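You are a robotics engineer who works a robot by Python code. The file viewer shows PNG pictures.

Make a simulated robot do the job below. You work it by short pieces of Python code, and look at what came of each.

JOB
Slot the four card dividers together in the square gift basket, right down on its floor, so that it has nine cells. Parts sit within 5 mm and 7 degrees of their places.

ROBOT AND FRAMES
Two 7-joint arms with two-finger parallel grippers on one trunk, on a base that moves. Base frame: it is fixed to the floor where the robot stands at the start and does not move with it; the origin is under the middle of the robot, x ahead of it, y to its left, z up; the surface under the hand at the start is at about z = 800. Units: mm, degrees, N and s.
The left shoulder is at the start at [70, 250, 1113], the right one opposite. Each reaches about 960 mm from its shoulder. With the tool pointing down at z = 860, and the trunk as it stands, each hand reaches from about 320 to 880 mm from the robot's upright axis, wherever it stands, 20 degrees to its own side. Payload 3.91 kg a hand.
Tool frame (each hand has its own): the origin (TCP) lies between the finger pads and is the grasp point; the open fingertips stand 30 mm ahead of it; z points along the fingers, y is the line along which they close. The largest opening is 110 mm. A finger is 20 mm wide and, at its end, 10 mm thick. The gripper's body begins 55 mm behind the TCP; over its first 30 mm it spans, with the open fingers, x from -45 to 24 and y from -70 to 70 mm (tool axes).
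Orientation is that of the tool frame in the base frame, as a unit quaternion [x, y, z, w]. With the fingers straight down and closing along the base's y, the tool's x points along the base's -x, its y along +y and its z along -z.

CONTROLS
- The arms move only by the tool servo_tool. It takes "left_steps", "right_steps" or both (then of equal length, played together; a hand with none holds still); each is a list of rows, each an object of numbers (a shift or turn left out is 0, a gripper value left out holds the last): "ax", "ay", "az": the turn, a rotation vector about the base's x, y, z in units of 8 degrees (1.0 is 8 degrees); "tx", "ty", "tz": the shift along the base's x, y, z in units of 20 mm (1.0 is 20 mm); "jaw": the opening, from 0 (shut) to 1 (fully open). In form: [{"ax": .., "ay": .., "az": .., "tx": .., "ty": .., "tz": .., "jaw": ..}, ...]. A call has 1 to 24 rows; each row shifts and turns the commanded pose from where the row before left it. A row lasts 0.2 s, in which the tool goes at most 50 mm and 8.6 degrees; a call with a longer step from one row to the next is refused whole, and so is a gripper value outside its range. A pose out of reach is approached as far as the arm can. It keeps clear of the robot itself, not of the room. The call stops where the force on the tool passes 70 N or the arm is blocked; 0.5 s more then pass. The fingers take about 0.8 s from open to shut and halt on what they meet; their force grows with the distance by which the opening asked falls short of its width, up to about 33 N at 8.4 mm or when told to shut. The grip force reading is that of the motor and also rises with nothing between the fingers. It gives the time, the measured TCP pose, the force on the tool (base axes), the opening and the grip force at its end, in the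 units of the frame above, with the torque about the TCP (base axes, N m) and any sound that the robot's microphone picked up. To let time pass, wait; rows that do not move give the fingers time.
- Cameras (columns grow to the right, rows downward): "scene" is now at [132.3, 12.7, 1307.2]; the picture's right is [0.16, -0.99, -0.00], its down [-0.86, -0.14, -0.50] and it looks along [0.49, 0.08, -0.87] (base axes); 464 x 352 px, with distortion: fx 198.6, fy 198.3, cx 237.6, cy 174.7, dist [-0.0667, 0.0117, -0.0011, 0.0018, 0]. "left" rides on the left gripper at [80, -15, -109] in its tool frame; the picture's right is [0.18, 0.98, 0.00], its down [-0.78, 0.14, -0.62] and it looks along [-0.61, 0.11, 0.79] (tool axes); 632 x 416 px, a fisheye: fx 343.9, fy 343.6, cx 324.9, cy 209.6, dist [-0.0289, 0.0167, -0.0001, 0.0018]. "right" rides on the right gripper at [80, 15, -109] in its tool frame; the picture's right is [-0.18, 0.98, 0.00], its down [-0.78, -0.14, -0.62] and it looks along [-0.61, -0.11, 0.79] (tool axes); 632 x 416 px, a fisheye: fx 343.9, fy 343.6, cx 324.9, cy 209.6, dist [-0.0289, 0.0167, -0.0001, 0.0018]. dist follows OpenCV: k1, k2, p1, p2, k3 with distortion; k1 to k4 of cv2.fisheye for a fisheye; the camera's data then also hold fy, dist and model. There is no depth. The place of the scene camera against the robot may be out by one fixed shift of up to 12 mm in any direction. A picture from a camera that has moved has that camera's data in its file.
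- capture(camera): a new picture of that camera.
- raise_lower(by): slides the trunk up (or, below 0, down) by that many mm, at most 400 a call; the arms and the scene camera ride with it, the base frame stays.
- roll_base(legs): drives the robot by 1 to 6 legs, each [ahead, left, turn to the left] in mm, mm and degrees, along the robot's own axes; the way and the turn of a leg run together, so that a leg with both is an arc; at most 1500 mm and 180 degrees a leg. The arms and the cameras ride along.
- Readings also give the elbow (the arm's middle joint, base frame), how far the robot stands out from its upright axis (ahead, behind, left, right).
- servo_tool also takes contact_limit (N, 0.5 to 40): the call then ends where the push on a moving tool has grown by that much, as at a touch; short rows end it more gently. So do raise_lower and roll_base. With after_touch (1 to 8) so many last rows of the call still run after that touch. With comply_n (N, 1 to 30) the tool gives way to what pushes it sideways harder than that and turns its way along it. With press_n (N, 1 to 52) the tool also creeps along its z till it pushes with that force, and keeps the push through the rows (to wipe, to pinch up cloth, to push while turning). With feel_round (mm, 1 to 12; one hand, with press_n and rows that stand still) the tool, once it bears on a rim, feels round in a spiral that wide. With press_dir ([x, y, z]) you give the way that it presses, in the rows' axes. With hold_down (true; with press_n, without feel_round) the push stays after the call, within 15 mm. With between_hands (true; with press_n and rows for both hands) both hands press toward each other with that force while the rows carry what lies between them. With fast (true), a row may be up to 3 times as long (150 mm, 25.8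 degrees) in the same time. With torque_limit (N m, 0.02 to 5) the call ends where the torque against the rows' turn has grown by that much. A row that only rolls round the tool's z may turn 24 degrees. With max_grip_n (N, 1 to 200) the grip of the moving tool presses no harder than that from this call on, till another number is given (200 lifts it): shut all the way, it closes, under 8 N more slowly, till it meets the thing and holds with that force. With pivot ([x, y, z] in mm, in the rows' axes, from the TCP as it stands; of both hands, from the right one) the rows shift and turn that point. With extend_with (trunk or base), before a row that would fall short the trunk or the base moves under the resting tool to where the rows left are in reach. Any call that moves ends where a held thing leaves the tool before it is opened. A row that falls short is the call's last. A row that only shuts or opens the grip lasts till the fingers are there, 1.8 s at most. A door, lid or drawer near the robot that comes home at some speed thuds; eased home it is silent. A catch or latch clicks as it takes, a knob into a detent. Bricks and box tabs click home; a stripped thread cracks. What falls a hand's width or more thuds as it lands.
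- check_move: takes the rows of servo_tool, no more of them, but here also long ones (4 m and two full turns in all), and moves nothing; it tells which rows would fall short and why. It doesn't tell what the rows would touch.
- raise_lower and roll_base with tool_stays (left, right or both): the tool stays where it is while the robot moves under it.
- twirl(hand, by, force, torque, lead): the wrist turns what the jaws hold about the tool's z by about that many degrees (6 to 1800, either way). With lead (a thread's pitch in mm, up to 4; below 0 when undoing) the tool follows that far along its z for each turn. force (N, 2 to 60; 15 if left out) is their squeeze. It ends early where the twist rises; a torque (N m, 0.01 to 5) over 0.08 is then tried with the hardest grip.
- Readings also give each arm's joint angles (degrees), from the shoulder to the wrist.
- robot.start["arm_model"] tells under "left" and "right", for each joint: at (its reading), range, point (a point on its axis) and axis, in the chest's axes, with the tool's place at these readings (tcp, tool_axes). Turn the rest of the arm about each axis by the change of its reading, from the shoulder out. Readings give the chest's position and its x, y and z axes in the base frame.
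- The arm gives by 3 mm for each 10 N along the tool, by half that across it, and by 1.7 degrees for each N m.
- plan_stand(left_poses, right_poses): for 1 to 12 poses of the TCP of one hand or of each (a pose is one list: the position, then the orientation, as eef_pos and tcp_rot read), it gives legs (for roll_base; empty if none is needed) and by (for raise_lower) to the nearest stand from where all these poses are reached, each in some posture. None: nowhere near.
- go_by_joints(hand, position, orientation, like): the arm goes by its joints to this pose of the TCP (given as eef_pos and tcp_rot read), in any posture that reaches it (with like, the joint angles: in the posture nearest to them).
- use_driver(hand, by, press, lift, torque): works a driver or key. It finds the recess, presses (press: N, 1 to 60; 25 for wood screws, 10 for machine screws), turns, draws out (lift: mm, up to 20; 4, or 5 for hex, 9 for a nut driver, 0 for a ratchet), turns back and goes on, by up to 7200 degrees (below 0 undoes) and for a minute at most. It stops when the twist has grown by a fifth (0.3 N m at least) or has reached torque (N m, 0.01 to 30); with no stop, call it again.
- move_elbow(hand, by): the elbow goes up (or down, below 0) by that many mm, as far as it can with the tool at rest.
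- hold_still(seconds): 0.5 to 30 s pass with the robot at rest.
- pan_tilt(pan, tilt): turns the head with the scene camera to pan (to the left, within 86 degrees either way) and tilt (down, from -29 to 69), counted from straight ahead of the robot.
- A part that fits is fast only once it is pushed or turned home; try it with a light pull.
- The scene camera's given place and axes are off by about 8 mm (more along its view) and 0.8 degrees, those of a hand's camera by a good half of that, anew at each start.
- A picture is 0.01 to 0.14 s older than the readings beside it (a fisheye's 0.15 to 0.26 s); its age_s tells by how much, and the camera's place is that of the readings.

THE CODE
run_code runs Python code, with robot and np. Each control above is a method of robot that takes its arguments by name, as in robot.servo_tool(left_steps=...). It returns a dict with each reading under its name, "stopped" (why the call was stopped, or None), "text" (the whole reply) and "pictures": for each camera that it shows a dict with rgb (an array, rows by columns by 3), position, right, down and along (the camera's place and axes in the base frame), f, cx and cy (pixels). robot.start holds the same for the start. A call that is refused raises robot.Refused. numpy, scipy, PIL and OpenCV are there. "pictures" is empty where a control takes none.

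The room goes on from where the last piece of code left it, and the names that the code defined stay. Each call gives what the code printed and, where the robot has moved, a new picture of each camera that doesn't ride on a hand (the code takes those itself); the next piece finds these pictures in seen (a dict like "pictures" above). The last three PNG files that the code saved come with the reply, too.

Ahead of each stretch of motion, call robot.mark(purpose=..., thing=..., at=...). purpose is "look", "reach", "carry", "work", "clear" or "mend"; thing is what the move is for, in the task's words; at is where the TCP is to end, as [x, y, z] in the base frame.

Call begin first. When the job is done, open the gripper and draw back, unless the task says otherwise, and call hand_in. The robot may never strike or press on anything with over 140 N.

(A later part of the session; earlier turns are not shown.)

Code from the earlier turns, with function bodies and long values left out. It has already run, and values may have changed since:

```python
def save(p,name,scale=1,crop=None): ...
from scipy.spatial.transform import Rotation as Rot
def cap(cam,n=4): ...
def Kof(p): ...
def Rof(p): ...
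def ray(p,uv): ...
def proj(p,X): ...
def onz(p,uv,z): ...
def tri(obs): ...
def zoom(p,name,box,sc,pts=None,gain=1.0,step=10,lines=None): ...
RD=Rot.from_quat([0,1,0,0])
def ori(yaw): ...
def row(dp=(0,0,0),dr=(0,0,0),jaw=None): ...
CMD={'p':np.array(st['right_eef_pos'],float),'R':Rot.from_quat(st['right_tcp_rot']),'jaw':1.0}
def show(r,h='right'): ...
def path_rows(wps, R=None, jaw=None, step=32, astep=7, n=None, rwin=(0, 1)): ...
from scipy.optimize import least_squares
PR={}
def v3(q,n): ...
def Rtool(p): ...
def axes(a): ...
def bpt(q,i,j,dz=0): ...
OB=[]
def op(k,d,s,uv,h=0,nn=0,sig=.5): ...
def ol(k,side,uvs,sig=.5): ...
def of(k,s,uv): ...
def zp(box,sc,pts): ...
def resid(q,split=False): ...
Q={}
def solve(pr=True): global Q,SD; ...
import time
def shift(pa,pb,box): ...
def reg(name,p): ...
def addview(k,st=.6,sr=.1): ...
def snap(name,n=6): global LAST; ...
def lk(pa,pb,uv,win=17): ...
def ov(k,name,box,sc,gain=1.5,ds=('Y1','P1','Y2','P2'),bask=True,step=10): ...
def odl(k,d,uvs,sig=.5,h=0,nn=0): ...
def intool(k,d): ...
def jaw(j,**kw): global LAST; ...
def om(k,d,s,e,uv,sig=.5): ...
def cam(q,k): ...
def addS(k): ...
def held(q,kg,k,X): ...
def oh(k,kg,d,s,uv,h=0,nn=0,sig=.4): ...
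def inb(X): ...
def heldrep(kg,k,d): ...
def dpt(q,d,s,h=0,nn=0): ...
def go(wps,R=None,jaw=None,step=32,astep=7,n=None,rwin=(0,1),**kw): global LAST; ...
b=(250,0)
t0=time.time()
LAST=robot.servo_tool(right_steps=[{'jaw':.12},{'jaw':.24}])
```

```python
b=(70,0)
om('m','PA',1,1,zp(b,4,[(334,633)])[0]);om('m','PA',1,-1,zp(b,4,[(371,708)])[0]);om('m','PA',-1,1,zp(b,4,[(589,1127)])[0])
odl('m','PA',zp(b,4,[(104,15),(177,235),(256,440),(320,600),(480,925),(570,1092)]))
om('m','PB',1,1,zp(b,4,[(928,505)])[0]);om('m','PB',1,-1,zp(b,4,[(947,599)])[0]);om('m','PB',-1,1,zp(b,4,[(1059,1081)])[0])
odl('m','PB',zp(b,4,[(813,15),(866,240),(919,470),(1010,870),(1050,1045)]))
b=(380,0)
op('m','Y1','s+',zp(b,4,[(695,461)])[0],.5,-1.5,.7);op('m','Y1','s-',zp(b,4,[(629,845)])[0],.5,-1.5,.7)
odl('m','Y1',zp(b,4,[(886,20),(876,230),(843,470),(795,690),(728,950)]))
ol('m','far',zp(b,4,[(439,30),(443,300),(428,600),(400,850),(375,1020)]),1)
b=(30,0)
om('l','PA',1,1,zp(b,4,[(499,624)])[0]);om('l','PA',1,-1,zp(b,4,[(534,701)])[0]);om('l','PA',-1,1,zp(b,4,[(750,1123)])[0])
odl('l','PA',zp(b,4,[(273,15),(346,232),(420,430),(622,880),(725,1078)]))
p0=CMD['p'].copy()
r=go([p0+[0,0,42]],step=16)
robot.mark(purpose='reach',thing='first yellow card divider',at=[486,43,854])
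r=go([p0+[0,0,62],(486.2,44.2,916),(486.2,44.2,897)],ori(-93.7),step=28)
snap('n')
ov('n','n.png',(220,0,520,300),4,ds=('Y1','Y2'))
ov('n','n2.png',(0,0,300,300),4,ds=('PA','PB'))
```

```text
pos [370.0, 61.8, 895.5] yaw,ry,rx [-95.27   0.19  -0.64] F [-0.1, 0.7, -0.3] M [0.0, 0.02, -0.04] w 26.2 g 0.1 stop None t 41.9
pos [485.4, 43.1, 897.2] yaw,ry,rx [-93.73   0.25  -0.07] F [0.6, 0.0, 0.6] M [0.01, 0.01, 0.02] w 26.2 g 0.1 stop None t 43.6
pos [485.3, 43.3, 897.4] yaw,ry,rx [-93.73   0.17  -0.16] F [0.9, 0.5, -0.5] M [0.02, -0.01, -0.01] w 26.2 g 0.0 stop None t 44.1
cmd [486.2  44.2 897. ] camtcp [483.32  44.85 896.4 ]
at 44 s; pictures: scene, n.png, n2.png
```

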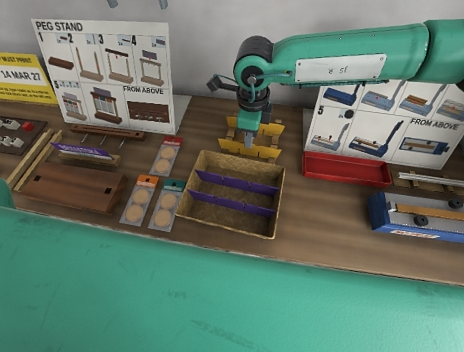

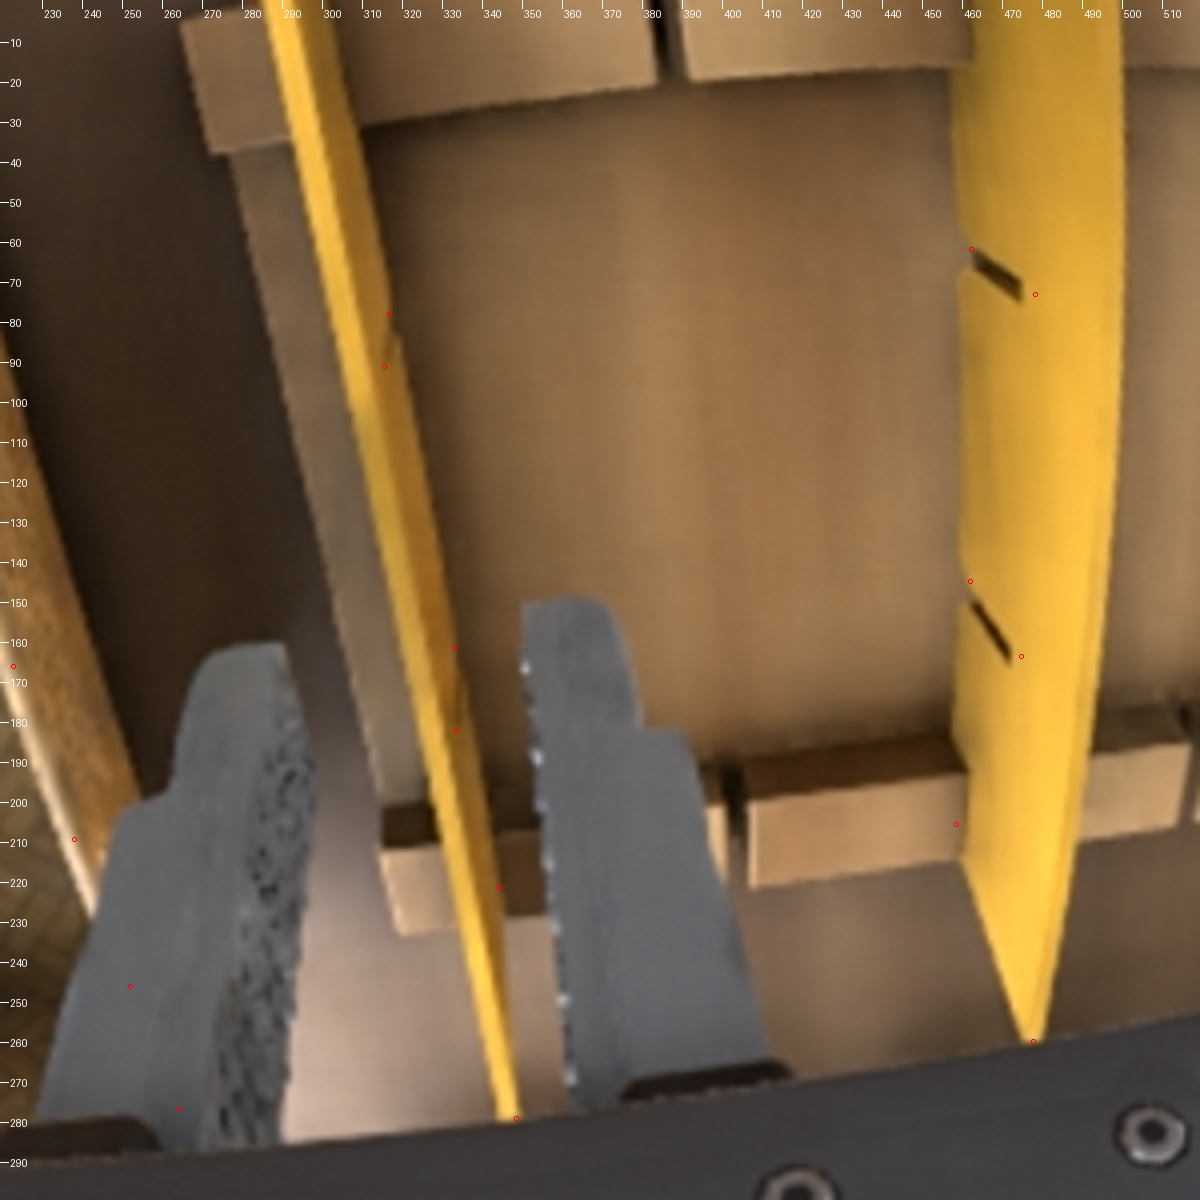

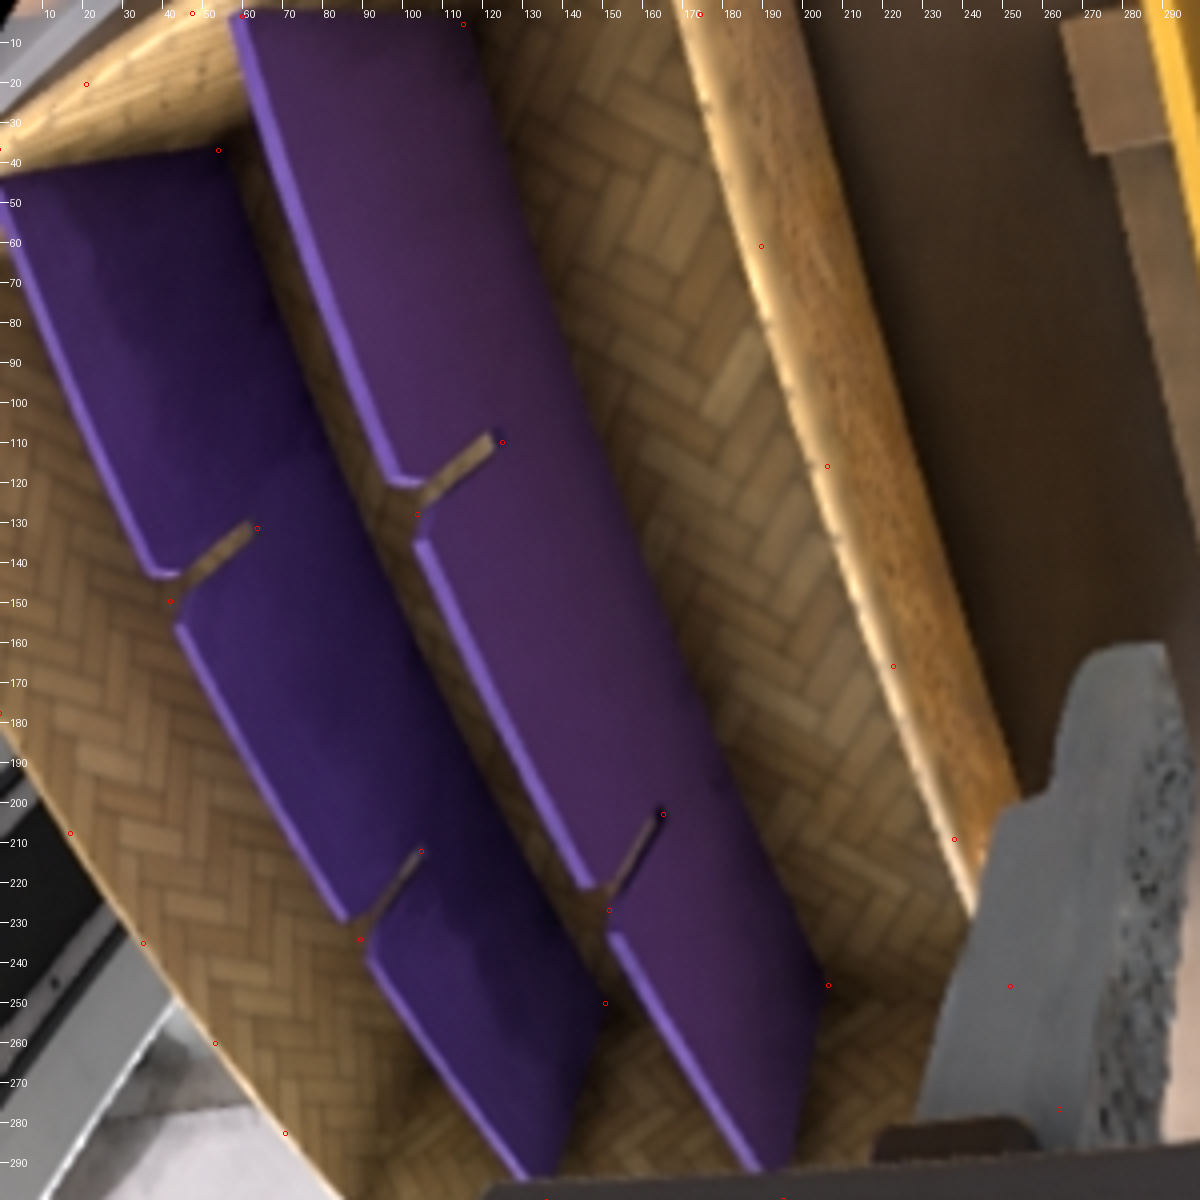

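```python
b=(220,0)
odl('n','Y1',zp(b,4,[(279,15),(317,200),(359,390),(416,690),(470,950),(506,1110)]))
odl('n','Y2',zp(b,4,[(1112,20),(1116,250),(1107,500),(1082,760),(1045,980)]))
op('n','Y2','s+',zp(b,4,[(1022,293)])[0],.5,-1.5,.7);op('n','Y2','s-',zp(b,4,[(1012,660)])[0],.5,-1.5,.7)
b=(0,0)
for d,s,e,uv in [('PB',1,1,(396,486)),('PB',1,-1,(420,539)),('PB',-1,1,(587,887)),('PB',-1,-1,(613,931)),('PA',1,1,(155,577)),('PA',1,-1,(178,624)),('PA',-1,1,(346,921)),('PA',-1,-1,(368,957))]: om('n',d,s,e,zp(b,4,[uv])[0])
odl('n','PB',zp(b,4,[(262,100),(330,300),(500,712),(755,1162)]));odl('n','PA',zp(b,4,[(10,220),(80,400),(260,775),(520,1172)]));op('n','PB','+',zp(b,4,[(235,15)])[0])
ol('n','far',zp(b,4,[(691,15),(752,250),(820,470),(886,670),(965,900)]),.8)
t0=time.time();solve();print(time.time()-t0)
for d in ('PA','PB'): print(d,inb(dpt(Q,d,'s-')),inb(dpt(Q,d,'s+')))
intool('n','Y1')
c=cam(Q,'n');dd=dpt(Q,'Y1',0)-c['T'];print(dd,(Rot.from_matrix(c['Rt'])*RD.inv()).as_euler('zyx',degrees=True))
if np.abs(dd[:2]).max()<2.5:
    r=go([CMD['p']+[dd[0]-.3,dd[1],dd[2]-1.5]],jaw=0.16,step=14)
    r=jaw(0);snap('o')
    ov('o','j.png',(250,0,600,300),4,ds=('Y1','Y2'))
    ov('o','j2.png',(0,0,250,300),4,ds=('PA','PB'))
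```

```text
rms 0.779165625307875
ht0=3.32±0.71; hr0=0.18±0.07; st0=5.12±1.65; sr0=0.26±0.28; lt0=-2.71±1.98; lr0=-0.23±0.25; ht1=1.41±0.27; hr1=0.33±0.07; st1=6.49±2.53; sr1=0.07±0.23; lt1=2.47±1.76; lr1=0.10±0.26; ht2=1.64±0.96; hr2=-0.18±0.09; st2=-20.93±2.14; sr2=-0.30±0.14; lt2=4.40±2.63; lr2=-0.37±0.19; Y1x=483.75±0.27; Y1y=44.04±0.62; Y1a=-3.76±0.11; P1x=528.52±0.28; P1y=40.57±0.61; P1a=-3.79±0.11; Y2x=573.74±0.31; Y2y=38.19±0.61; Y2a=-3.86±0.12; P2x=618.43±0.35; P2y=34.80±0.61; P2a=-3.85±0.12; zt=854.39±0.99; H=51.02±0.40; LP=219.58±0.49; LY=180.64±0.41; sP=71.28±0.18; sY=58.79±0.29; Bx=339.70±0.35; By=64.83±0.71; Ba=-5.42±0.11; BA=187.56±0.41; BB=226.97±0.54; Bz=856.89±0.99; xf=9.64±0.77; zf=29.94±0.85; yf=0.77±0.24; tap=9.14±0.41; mw=8.90±0.11; tapY=7.83±0.86; PAx=310.53±0.39; PAy=67.46±0.73; PAa=-5.58±0.12; PAz=854.06±0.99; PBx=369.05±0.33; PBy=62.27±0.69; PBa=-5.38±0.14; PBz=854.04±0.98
big 46 a p [457.5  31.5] [-2.84 -1.1 ]
big 96 d p [496.    69.75] [-0.14  2.69]
big 112 e l [154.5  69.5] [ 0.57  3.06  3.01 -0.65]
big 118 e p [415.5 109. ] [ 0.23 -2.95]
big 139 i l [198.25  57.  ] [-1.25 -2.42 -2.53 -2.07]
12.94739580154419
PA [-29.39 -35.77 854.06] [-29.19  35.5  854.06]
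PB [ 29.49 -35.42 854.04] [ 29.44  35.86 854.04]
Y1 top centre in tool [-0.31 -0.16 41.15] u [57.3   0.19  0.01] n [-0.19 57.3  -0.31] T [484.15  44.33 895.54] dv [ 0.82 -0.53 -0.86] [0.06 0.12 0.06]
[ -0.4   -0.28 -41.15] [-93.57   0.3    0.03]
pos [483.6, 43.3, 853.8] yaw,ry,rx [-93.49  -0.16  -0.17] F [-0.6, -0.5, 0.3] M [-0.01, -0.03, -0.02] w 18.0 g 0.0 stop None t 45.4
pos [483.8, 43.1, 854.1] yaw,ry,rx [-93.49  -0.07  -0.25] F [0.4, -0.4, -0.5] M [-0.01, 0.02, 0.04] w 2.2 g 33.0 stop None t 46.0
pos [483.8, 43.1, 854.1] yaw,ry,rx [-93.49  -0.07  -0.25] F [-0.7, -0.3, 0.0] M [0.02, 0.0, 0.0] w 2.2 g 33.3 stop None t 46.5
cmd [485.5   43.92 854.35] camtcp [482.52  44.3  853.37]
at 47 s; pictures: scene, j.png, j2.png
```

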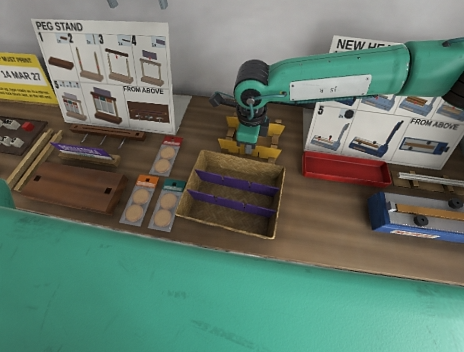

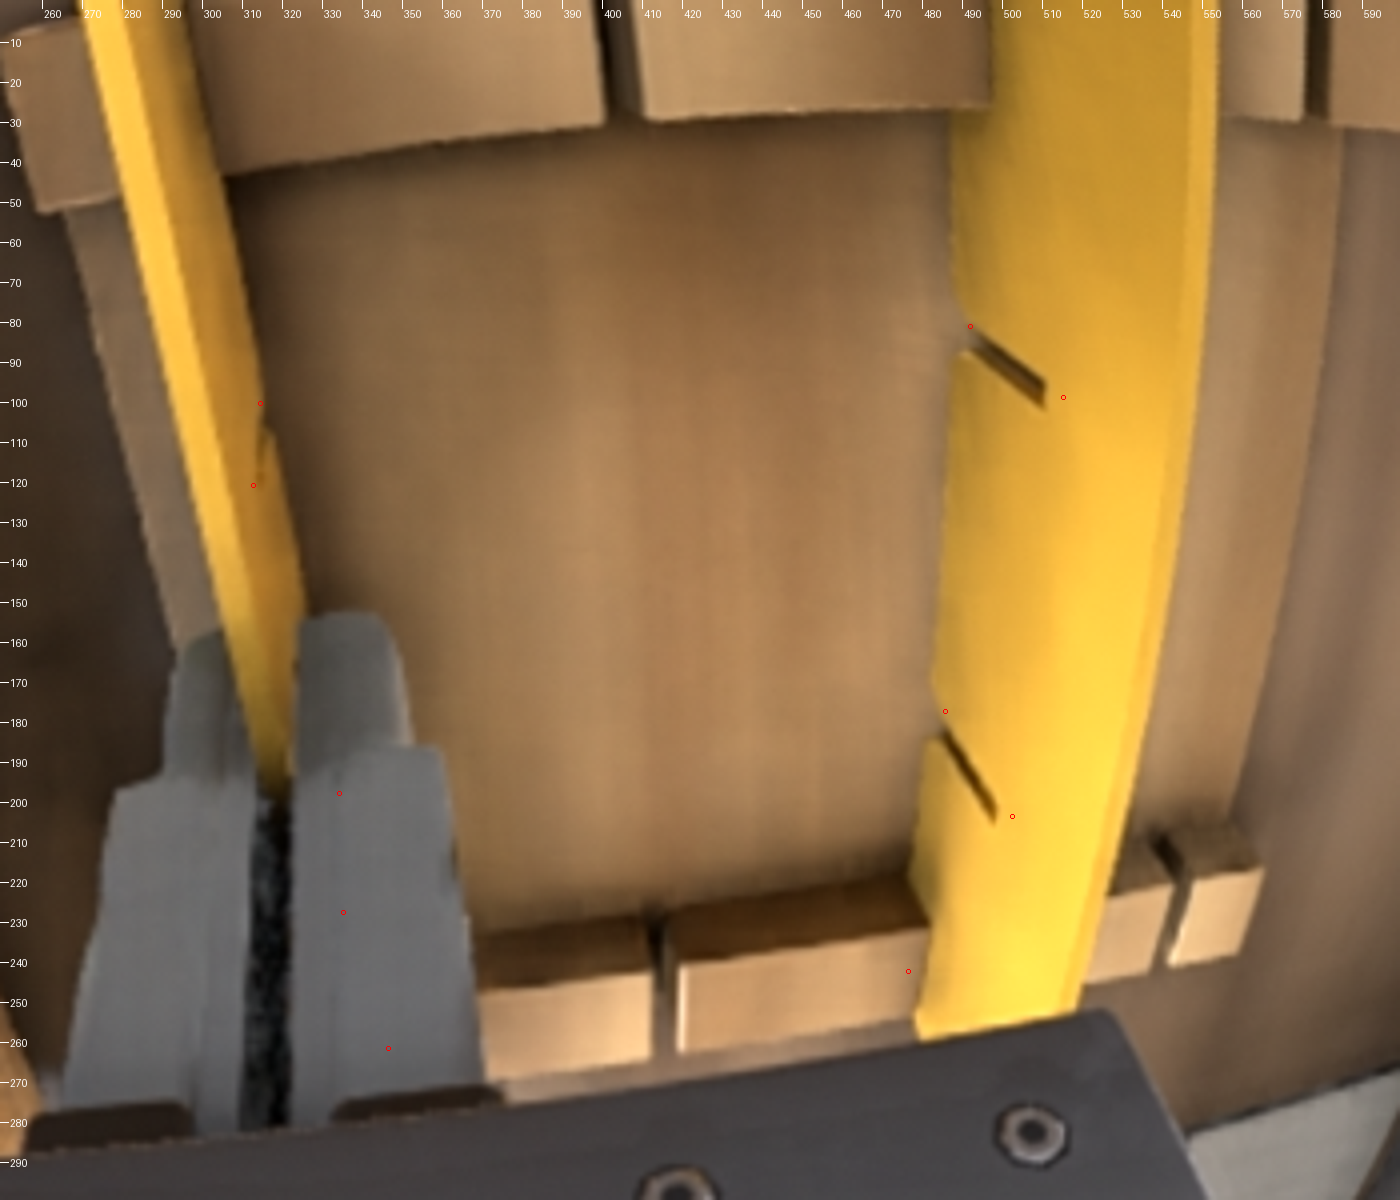

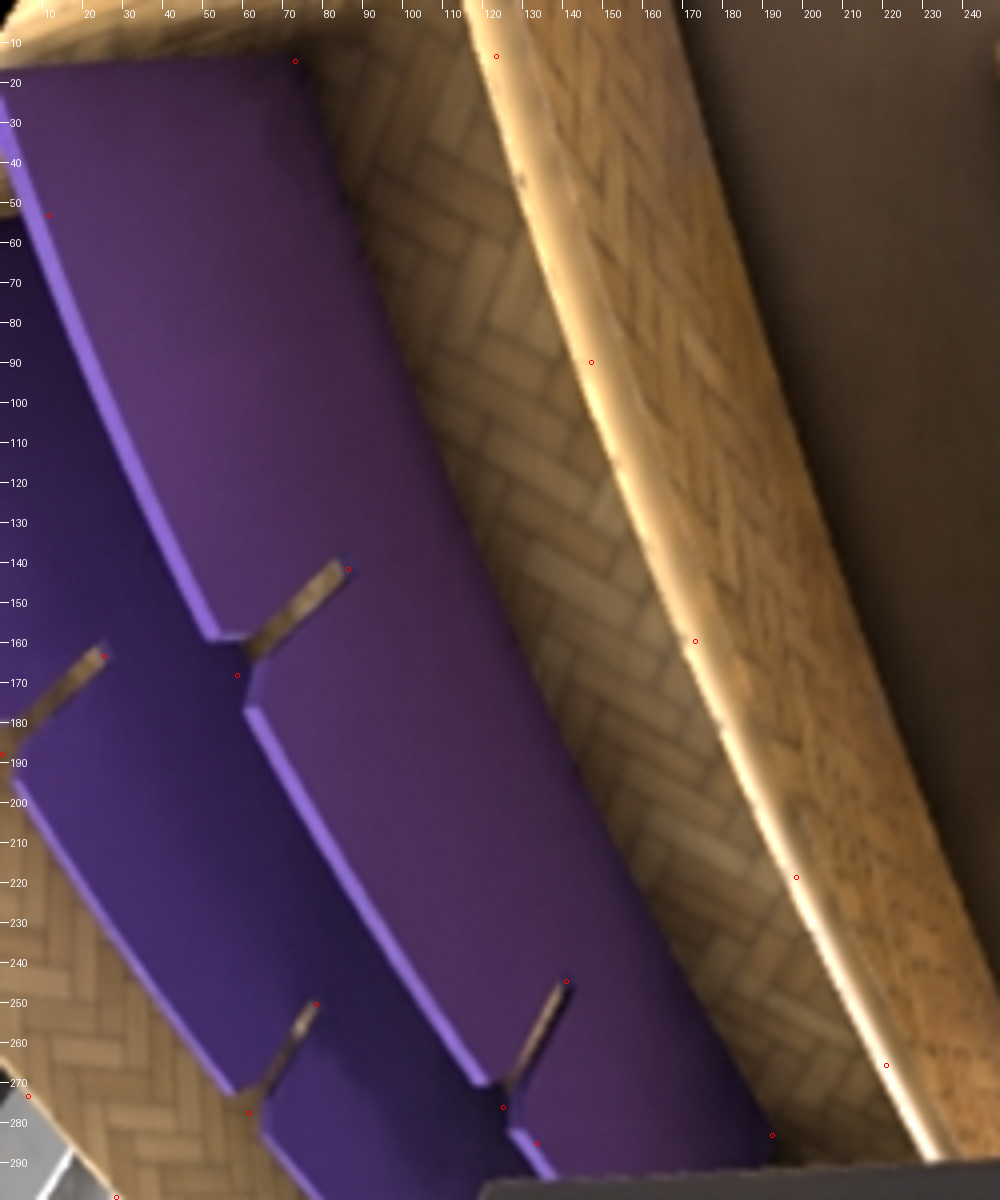

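```python
b=(250,0)
odl('o','Y1',zp(b,4,[(106,15),(152,220),(202,440),(240,600)]))
odl('o','Y2',zp(b,4,[(1204,20),(1198,250),(1170,520),(1110,850)]))
op('o','Y2','s+',zp(b,4,[(1046,397)])[0],.5,-1.5,.7);op('o','Y2','s-',zp(b,4,[(997,818)])[0],.5,-1.5,.7)
b=(0,0)
for d,s,e,uv in [('PB',1,1,(214,641)),('PB',1,-1,(250,707)),('PB',-1,1,(483,1085)),('PB',-1,-1,(514,1129)),('PA',1,-1,(15,777)),('PA',-1,1,(235,1094)),('PA',-1,-1,(263,1133))]: om('o',d,s,e,zp(b,4,[uv])[0])
odl('o','PB',zp(b,4,[(25,200),(110,420),(360,900)]))
ol('o','far',zp(b,4,[(548,230),(668,570),(760,800),(850,990),(930,1150)]),1)
robot.mark(purpose='carry',thing='first yellow card divider',at=[344,99,854])
n_,u_=axes(Q['Ba']);BC=np.array([Q['Bx'],Q['By'],0])
tgt=(dpt(Q,'PA','s+')+dpt(Q,'PB','s+'))/2;print(tgt)
p0=CMD['p'].copy()
r=go([p0+[0,0,25]],step=12)
wp=[p0+[0,0,88],p0+[-30,12,96],(tgt[0]+2.3,tgt[1]-.3,945),(tgt[0]+2.3,tgt[1]-.3,917)]
print(robot.check_move(right_steps=path_rows(wp,ori(-5.2),step=28,rwin=(.18,.92),n=24)[0])['text'])
r=go(wp,ori(-5.2),step=28,rwin=(.18,.92),n=24)
snap('p')
ov('p','p1.png',(30,0,340,300),4,ds=('PA','PB'),gain=1.3)
ov('p','p2.png',(290,0,600,300),4,ds=('PA','PB'),gain=1.3)
ov('Sp','sf.png',(150,120,320,270),7,ds=('PA','PB'))
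```

```text
[343.19 100.34 854.05]
pos [484.0, 41.6, 880.4] yaw,ry,rx [-93.49  -0.07  -0.25] F [0.0, -0.1, -0.7] M [-0.02, 0.0, 0.0] w 2.2 g 33.0 stop None t 47.5
every row is in reach
pos [343.5, 98.4, 917.4] yaw,ry,rx [-5.39  0.01 -0.11] F [0.1, 0.2, -0.6] M [0.0, 0.01, 0.02] w 2.2 g 32.8 stop None t 52.6
pos [343.6, 98.3, 917.5] yaw,ry,rx [-5.5   0.01 -0.11] F [0.5, 0.6, -0.1] M [0.0, 0.0, 0.01] w 2.2 g 33.3 stop None t 53.1
cmd [345.49 100.04 917.  ] camtcp [342.76  99.11 916.33]
at 53 s; pictures: scene, p1.png, p2.png, sf.png
```

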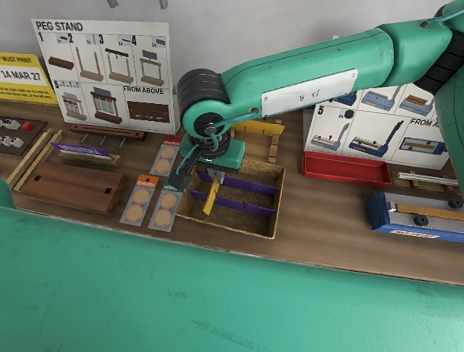

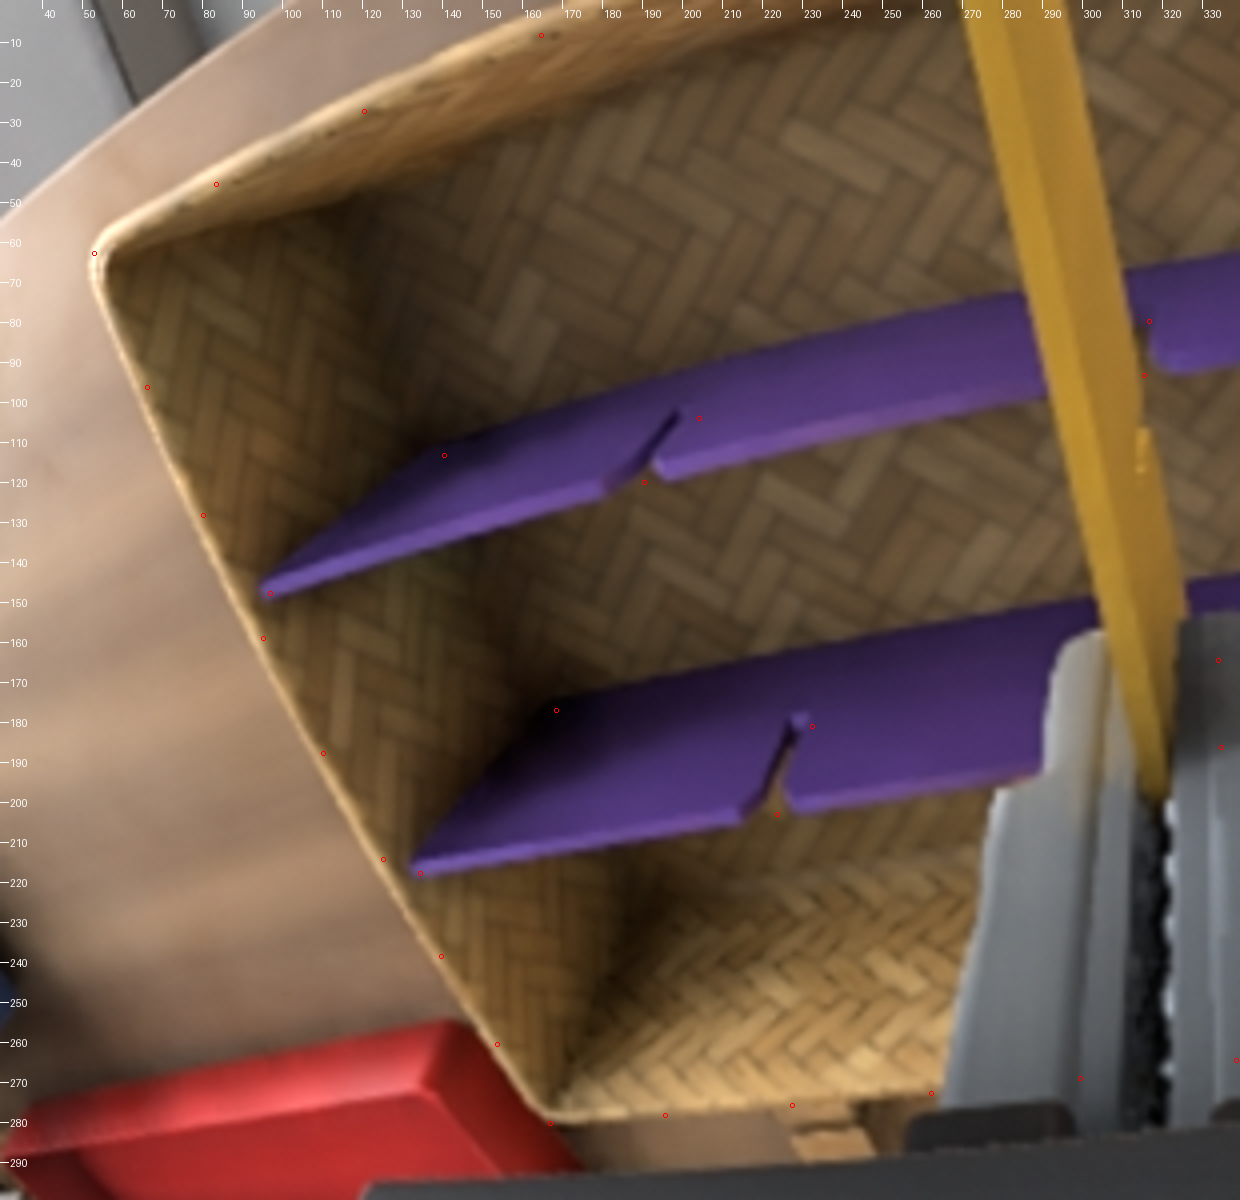

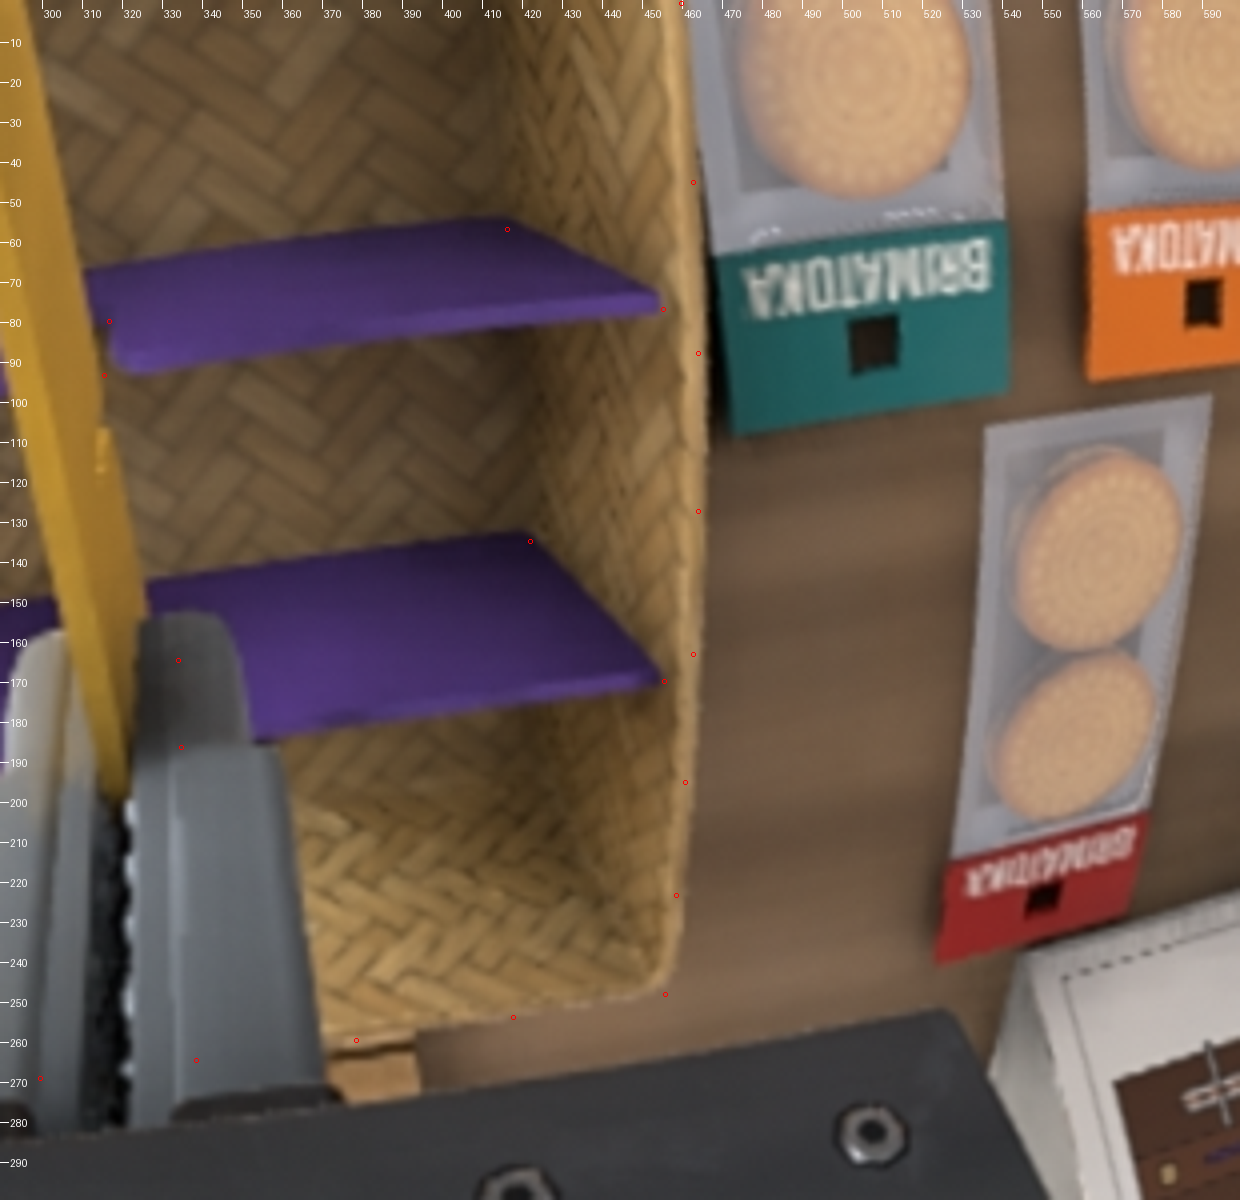

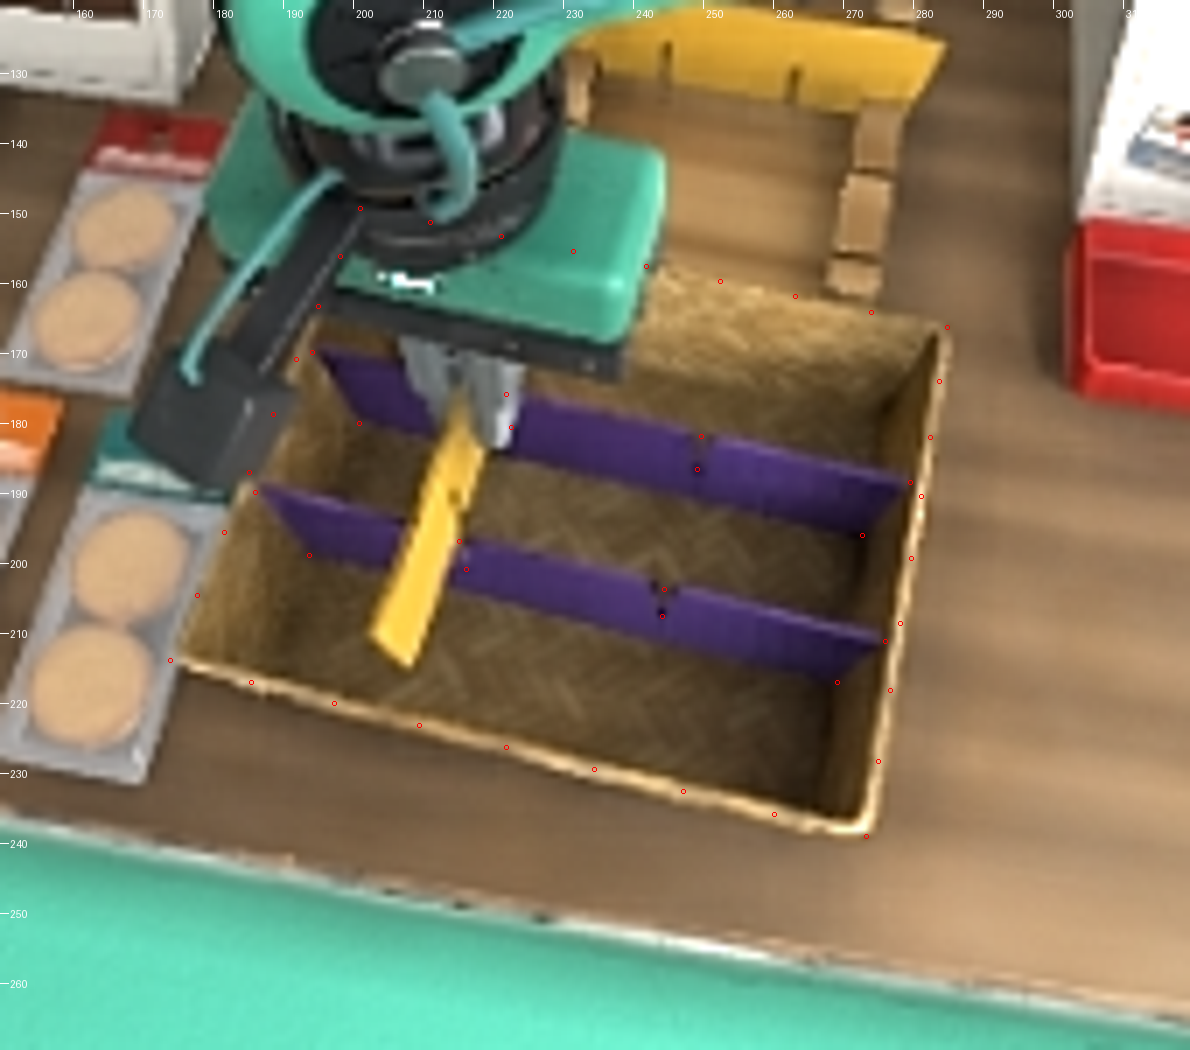

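```python
b=(30,0)
op('p','PA','-',zp(b,4,[(259,594)])[0]);op('p','PB','-',zp(b,4,[(410,872)])[0])
for d,s,e,uv in [('PA',-1,-1,(604,489)),('PA',-1,1,(666,471)),('PB',-1,-1,(741,815)),('PB',-1,1,(795,807))]: om('p',d,s,e,zp(b,4,[uv])[0])
odl('p','PA',zp(b,4,[(400,549),(560,501),(800,435),(1030,387)]));odl('p','PB',zp(b,4,[(500,855),(700,821),(900,789),(1030,769)]))
odl('p','PA',zp(b,4,[(560,408),(700,366),(850,326),(1020,290),(1200,257)]),h=1,nn=-1.5,sig=.7);odl('p','PB',zp(b,4,[(700,669),(900,630),(1080,598)]),h=1,nn=-1.5,sig=.7)
ol('p','right',zp(b,4,[(112,330),(200,530),(300,725),(420,925),(530,1095)]));ol('p','near',zp(b,4,[(160,207),(350,108),(520,25)]),.8);ol('p','far',zp(b,4,[(600,1114),(720,1107)]),.8)
b=(290,0)
op('p','PA','+',zp(b,4,[(660,303)])[0]);op('p','PB','+',zp(b,4,[(664,680)])[0]);om('p','PA',1,1,zp(b,4,[(133,365)])[0],.8)
op('p','PA','+',zp(b,4,[(507,215)])[0],1,-1.5,.8);op('p','PB','+',zp(b,4,[(528,530)])[0],1,-1.5,.8)
ol('p','left',zp(b,4,[(680,20),(693,300),(697,560),(688,790),(673,930)]),.7)
t0=time.time();solve();print(time.time()-t0)
def align(kg,k,d,s):
    A=inb(dpt(Q,'PA',s));B=inb(dpt(Q,'PB',s));print('PA',A,'PB',B)
    out=[]
    for h in (1,.5):
        a=inb(held(Q,kg,k,dpt(Q,d,'s+',h)));b=inb(held(Q,kg,k,dpt(Q,d,'s-',h)));print(h,'err A',a-A,'err B',b-B);out+=[a-A,b-B]
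    heldrep(kg,k,d);intool(kg,d)
    return np.mean(out,0)
e=align('o','p','Y1','s+')
```

```text
rms 0.7868094183382991
ht0=2.78±0.50; hr0=0.20±0.06; st0=4.84±1.62; sr0=0.23±0.28; lt0=-2.94±2.00; lr0=-0.24±0.25; ht1=1.37±0.25; hr1=0.31±0.06; st1=5.75±2.47; sr1=0.11±0.23; lt1=2.13±1.70; lr1=0.11±0.26; ht2=1.93±0.95; hr2=-0.22±0.09; st2=-20.42±2.11; sr2=-0.24±0.14; lt2=4.20±2.60; lr2=-0.32±0.18; Y1x=483.58±0.25; Y1y=43.43±0.44; Y1a=-3.71±0.11; P1x=528.41±0.27; P1y=39.98±0.45; P1a=-3.74±0.11; Y2x=573.64±0.30; Y2y=37.61±0.47; Y2a=-3.78±0.11; P2x=618.34±0.34; P2y=34.29±0.50; P2a=-3.79±0.11; zt=854.00±0.96; H=50.93±0.33; LP=219.71±0.43; LY=180.71±0.39; sP=71.34±0.16; sY=58.84±0.27; Bx=339.38±0.31; By=64.21±0.46; Ba=-5.33±0.10; BA=187.85±0.36; BB=227.54±0.47; Bz=856.40±0.96; xf=9.16±0.62; zf=29.97±0.85; yf=0.71±0.23; tap=9.03±0.31; mw=8.99±0.09; tapY=7.86±0.86; PAx=310.50±0.33; PAy=66.90±0.45; PAa=-5.52±0.11; PAz=854.20±0.96; PBx=368.76±0.28; PBy=61.74±0.43; PBa=-5.41±0.12; PBz=854.13±0.95
big 46 a p [457.5  31.5] [-2.83 -1.05]
big 96 d p [496.    69.75] [-0.11  2.72]
big 112 e l [154.5  69.5] [ 0.66  3.1   3.   -0.72]
big 118 e p [415.5 109. ] [ 0.27 -2.81]
big 139 i l [198.25  57.  ] [-1.19 -2.41 -2.55 -2.13]
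big 183 n l [289.25   3.25] [ 0.07 -0.7   0.13 -2.61 -2.31 -0.55]
17.96161675453186
PA [-28.89  35.66 854.2 ] PB [ 29.53  35.93 854.13]
1 err A [ 0.7   0.25 10.87] err B [ 1.12 -0.3  10.77]
0.5 err A [ 0.77  0.33 36.33] err B [ 1.19 -0.22 36.24]
Y1 0 0 [  1.37  35.94 915.91]
Y1 0 1 [  1.23  35.77 864.99]
Y1 - 1 [ 83.73  35.38 864.76]
Y1 + 1 [-81.26  36.15 865.22]
tool in basket [  0.71  35.26 915.55] [-5.49 -0.02 -0.11] dv [ 0.6   0.14 -0.78] [-0.01 -0.1  -0.08]
Y1 top centre in tool [-0.66  0.68 -0.37] u [57.3   0.1  -0.19] n [-0.1  57.3   0.09] T [482.94  44.13 853.63] dv [ 0.42 -0.18  0.26] [ 0.02 -0.02 -0.01]
at 53 s; pictures: none, as the robot has not moved
```

```python
n_,u_=axes(Q['Ba']);cor=-e[0]*n_-e[1]*u_
p0=CMD['p'].copy()
r=go([p0+cor+[0,0,-4],p0+cor+[0,0,-28]],ori(-4.9),n=10,rwin=(0,.3),contact_limit=4)
snap('q')
ov('q','p1.png',(30,0,340,300),4,ds=('PA','PB'),gain=1.3)
ov('q','p2.png',(250,0,560,300),4,ds=('PA','PB'),gain=1.3)
```

```text
pos [343.9, 97.9, 889.9] yaw,ry,rx [-4.93  0.01 -0.23] F [0.7, 0.2, -0.5] M [-0.02, -0.03, 0.01] w 2.2 g 33.2 stop None t 55.4
pos [343.9, 97.6, 889.8] yaw,ry,rx [-4.93  0.01 -0.23] F [-0.3, 0.8, -1.1] M [-0.05, -0.01, -0.02] w 2.2 g 33.3 stop None t 55.9
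cmd [344.55 100.12 889.  ] camtcp [342.89  99.   889.12]
at 56 s; pictures: scene, p1.png, p2.png
```

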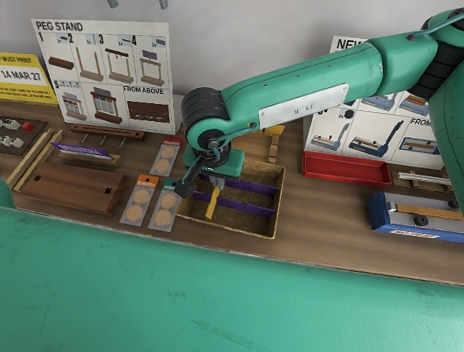

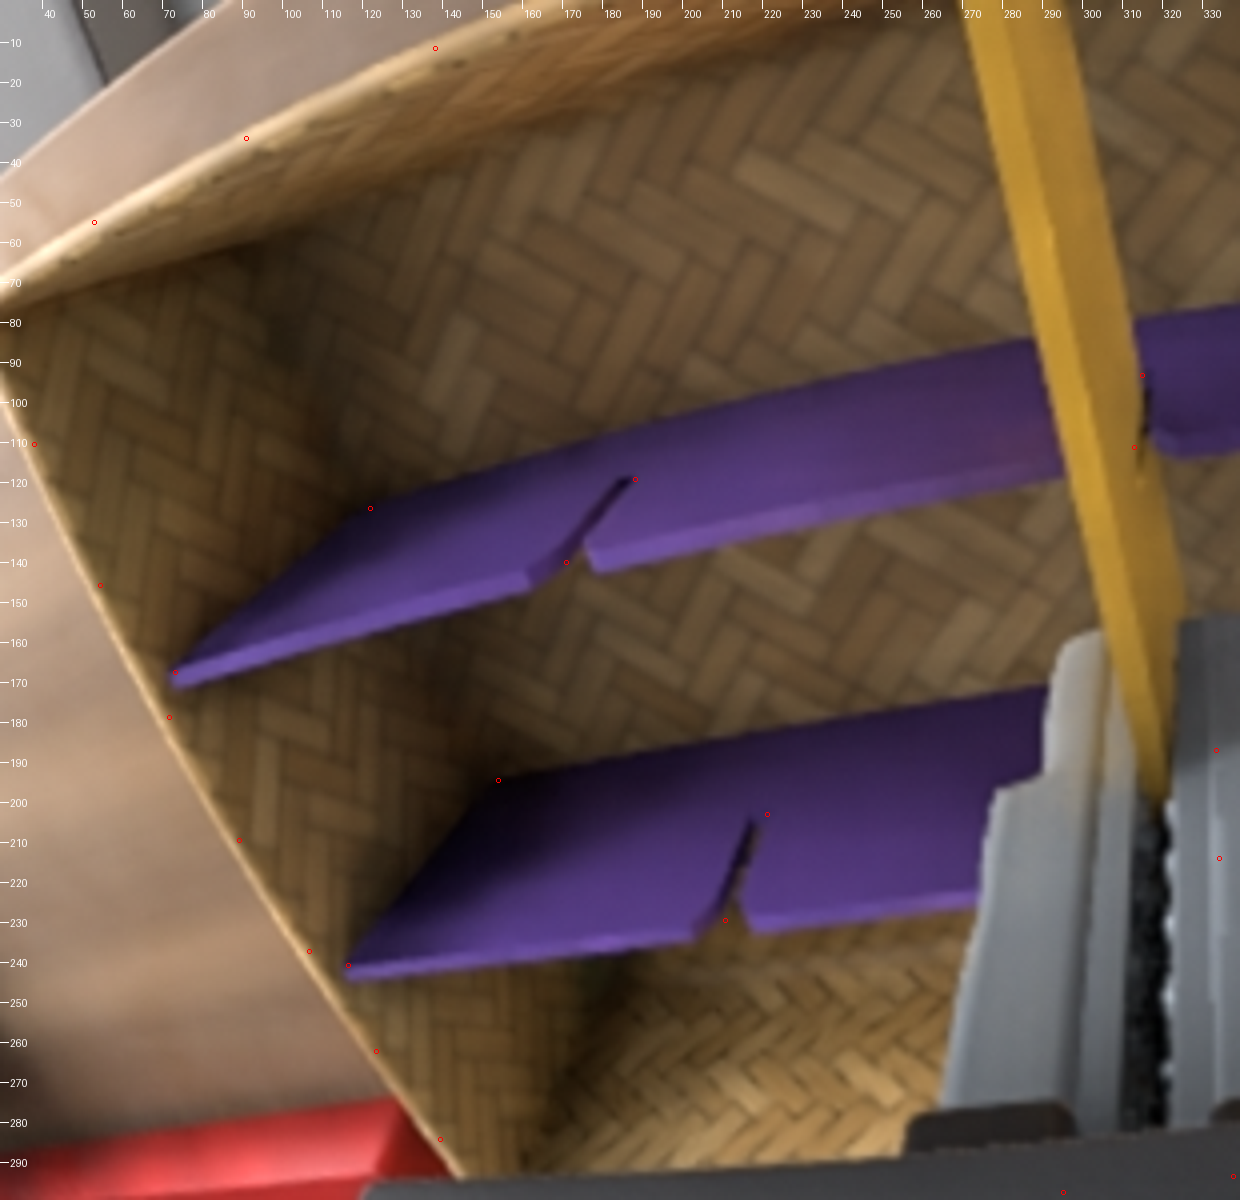

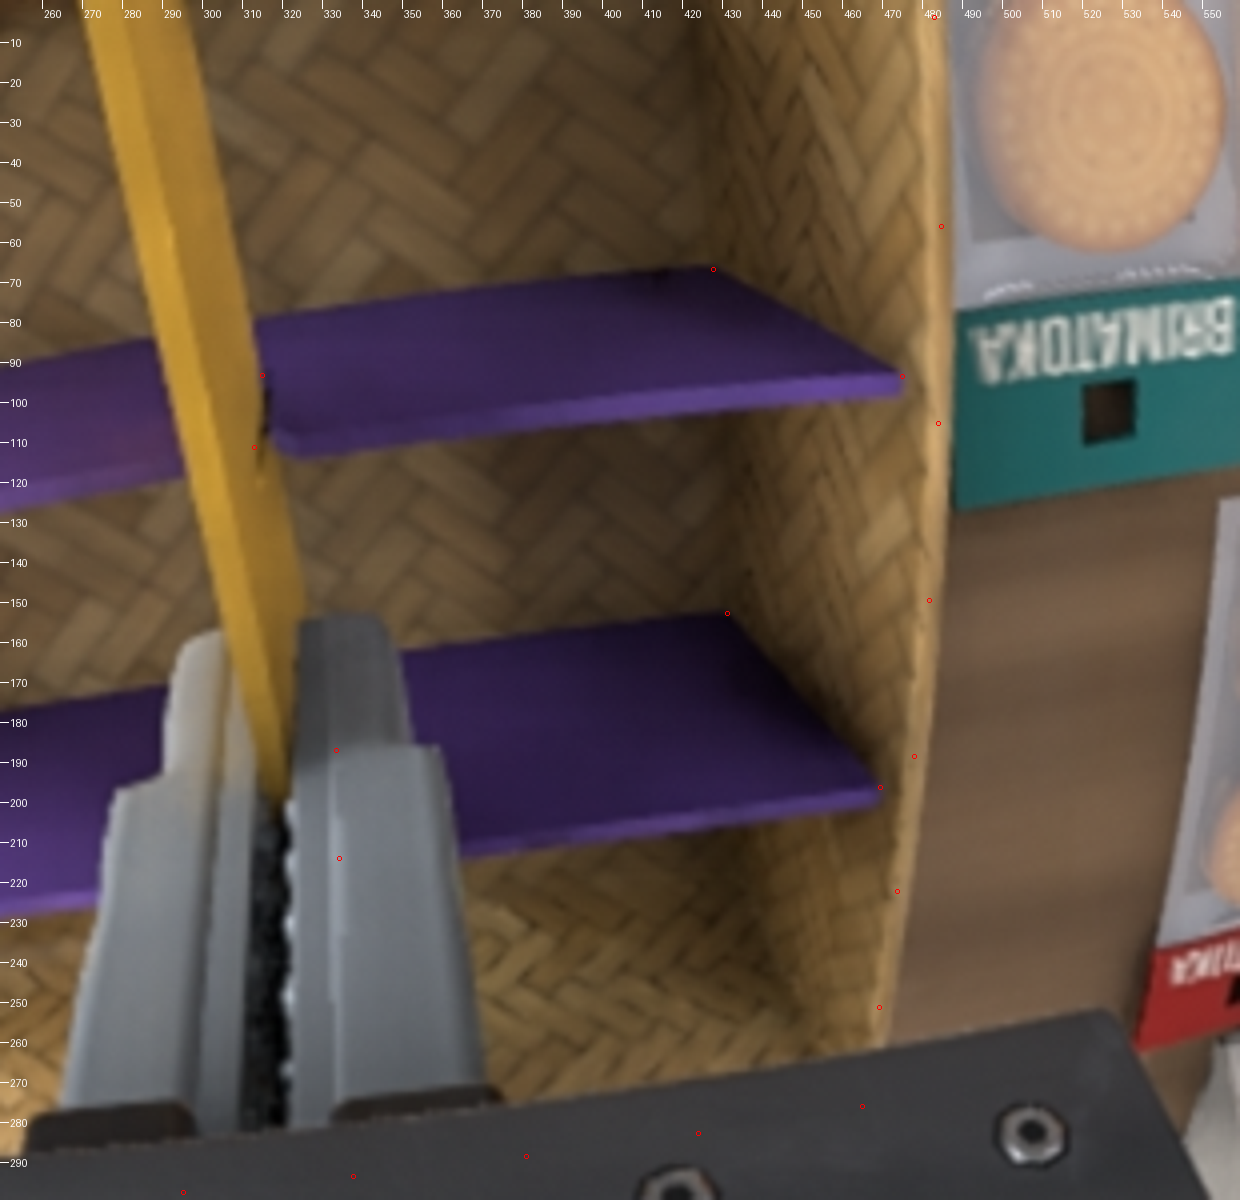

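```python
b=(30,0)
op('q','PA','-',zp(b,4,[(170,680)])[0]);op('q','PB','-',zp(b,4,[(345,975)])[0])
for d,s,e,uv in [('PA',-1,-1,(527,581)),('PA',-1,1,(594,564)),('PB',-1,-1,(694,934)),('PB',-1,1,(754,927))]: om('q',d,s,e,zp(b,4,[uv])[0])
odl('q','PA',zp(b,4,[(300,644),(480,593),(800,517),(1050,471)]));odl('q','PB',zp(b,4,[(450,963),(650,940),(960,900)]))
odl('q','PA',zp(b,4,[(560,443),(700,407),(850,372),(1020,340),(1200,309)]),h=1,nn=-1.5,sig=.7);odl('q','PB',zp(b,4,[(700,742),(900,707),(1040,685)]),h=1,nn=-1.5,sig=.7)
b=(250,0)
op('q','PA','+',zp(b,4,[(903,384)])[0]);op('q','PB','+',zp(b,4,[(882,796)])[0]);om('q','PA',1,1,zp(b,4,[(298,447)])[0],.8)
def solve_view(k,extra=()):
    global OB
    ks=[f'v{k}{a}{i}' for a in 'tr' for i in range(3)]+list(extra)
    al=OB;OB=[o for o in al if o[0]==k]
    try:
        s=least_squares(lambda x:resid({**{kk:v[0] for kk,v in PR.items()},**Q,**dict(zip(ks,x))}),[Q.get(kk,0.) for kk in ks],loss='soft_l1',f_scale=2)
        Q.update(zip(ks,s.x));print('res',np.concatenate(resid(Q,True)).std())
    finally: OB=al
solve_view('q');e=align('o','q','Y1','s+')
```

```text
res 0.824147382117636
PA [-28.89  35.66 854.2 ] PB [ 29.53  35.93 854.13]
1 err A [ -0.31  -0.16 -16.95] err B [  0.12  -0.16 -17.13]
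0.5 err A [-0.2  -0.06  8.52] err B [ 0.22 -0.06  8.34]
Y1 0 0 [  0.44  35.82 888.06]
Y1 0 1 [  0.23  35.64 837.13]
Y1 - 1 [ 82.72  36.02 836.79]
Y1 + 1 [-82.27  35.26 837.47]
tool in basket [ -0.22  35.13 887.69] [-4.96  0.06 -0.11] dv [-0.47  0.21 -1.42] [ 0.08 -0.05 -0.02]
Y1 top centre in tool [-0.66  0.68 -0.37] u [57.3   0.1  -0.19] n [-0.1  57.3   0.09] T [482.94  44.13 853.63] dv [ 0.42 -0.18  0.26] [ 0.02 -0.02 -0.01]
at 56 s; pictures: none, as the robot has not moved
```

```python
robot.mark(purpose='work',thing='first yellow card divider',at=[344,98,855])
r=go([CMD['p']+[0,0,-38]],n=16,contact_limit=6)
print([l for l in r['text'].split('\n') if 'sound' in l or 'hear' in l])
snap('r')
ov('r','p1.png',(0,0,632,310),2,ds=('PA','PB'),gain=1.3,step=20)
ov('r','p2.png',(230,60,400,220),7,ds=('PA','PB'),gain=1.6)
```

```text
pos [343.3, 98.2, 855.1] yaw,ry,rx [-4.93 -0.1  -0.23] F [0.2, 1.4, 0.4] M [-0.04, -0.04, -0.01] w 2.2 g 32.9 stop stopped in row 16 (right hand): the force on the tool changed by as much as was asked; the commanded pose now lies on the row's line, as far along as the tool got t 59.8
[]
pos [343.3, 98.2, 855.2] yaw,ry,rx [-4.93 -0.1  -0.23] F [0.3, 0.3, 1.1] M [-0.01, -0.05, 0.03] w 2.2 g 33.5 stop None t 60.3
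cmd [344.55 100.12 854.6 ] camtcp [340.07  98.85 854.38]
at 60 s; pictures: scene, p1.png, p2.png
```

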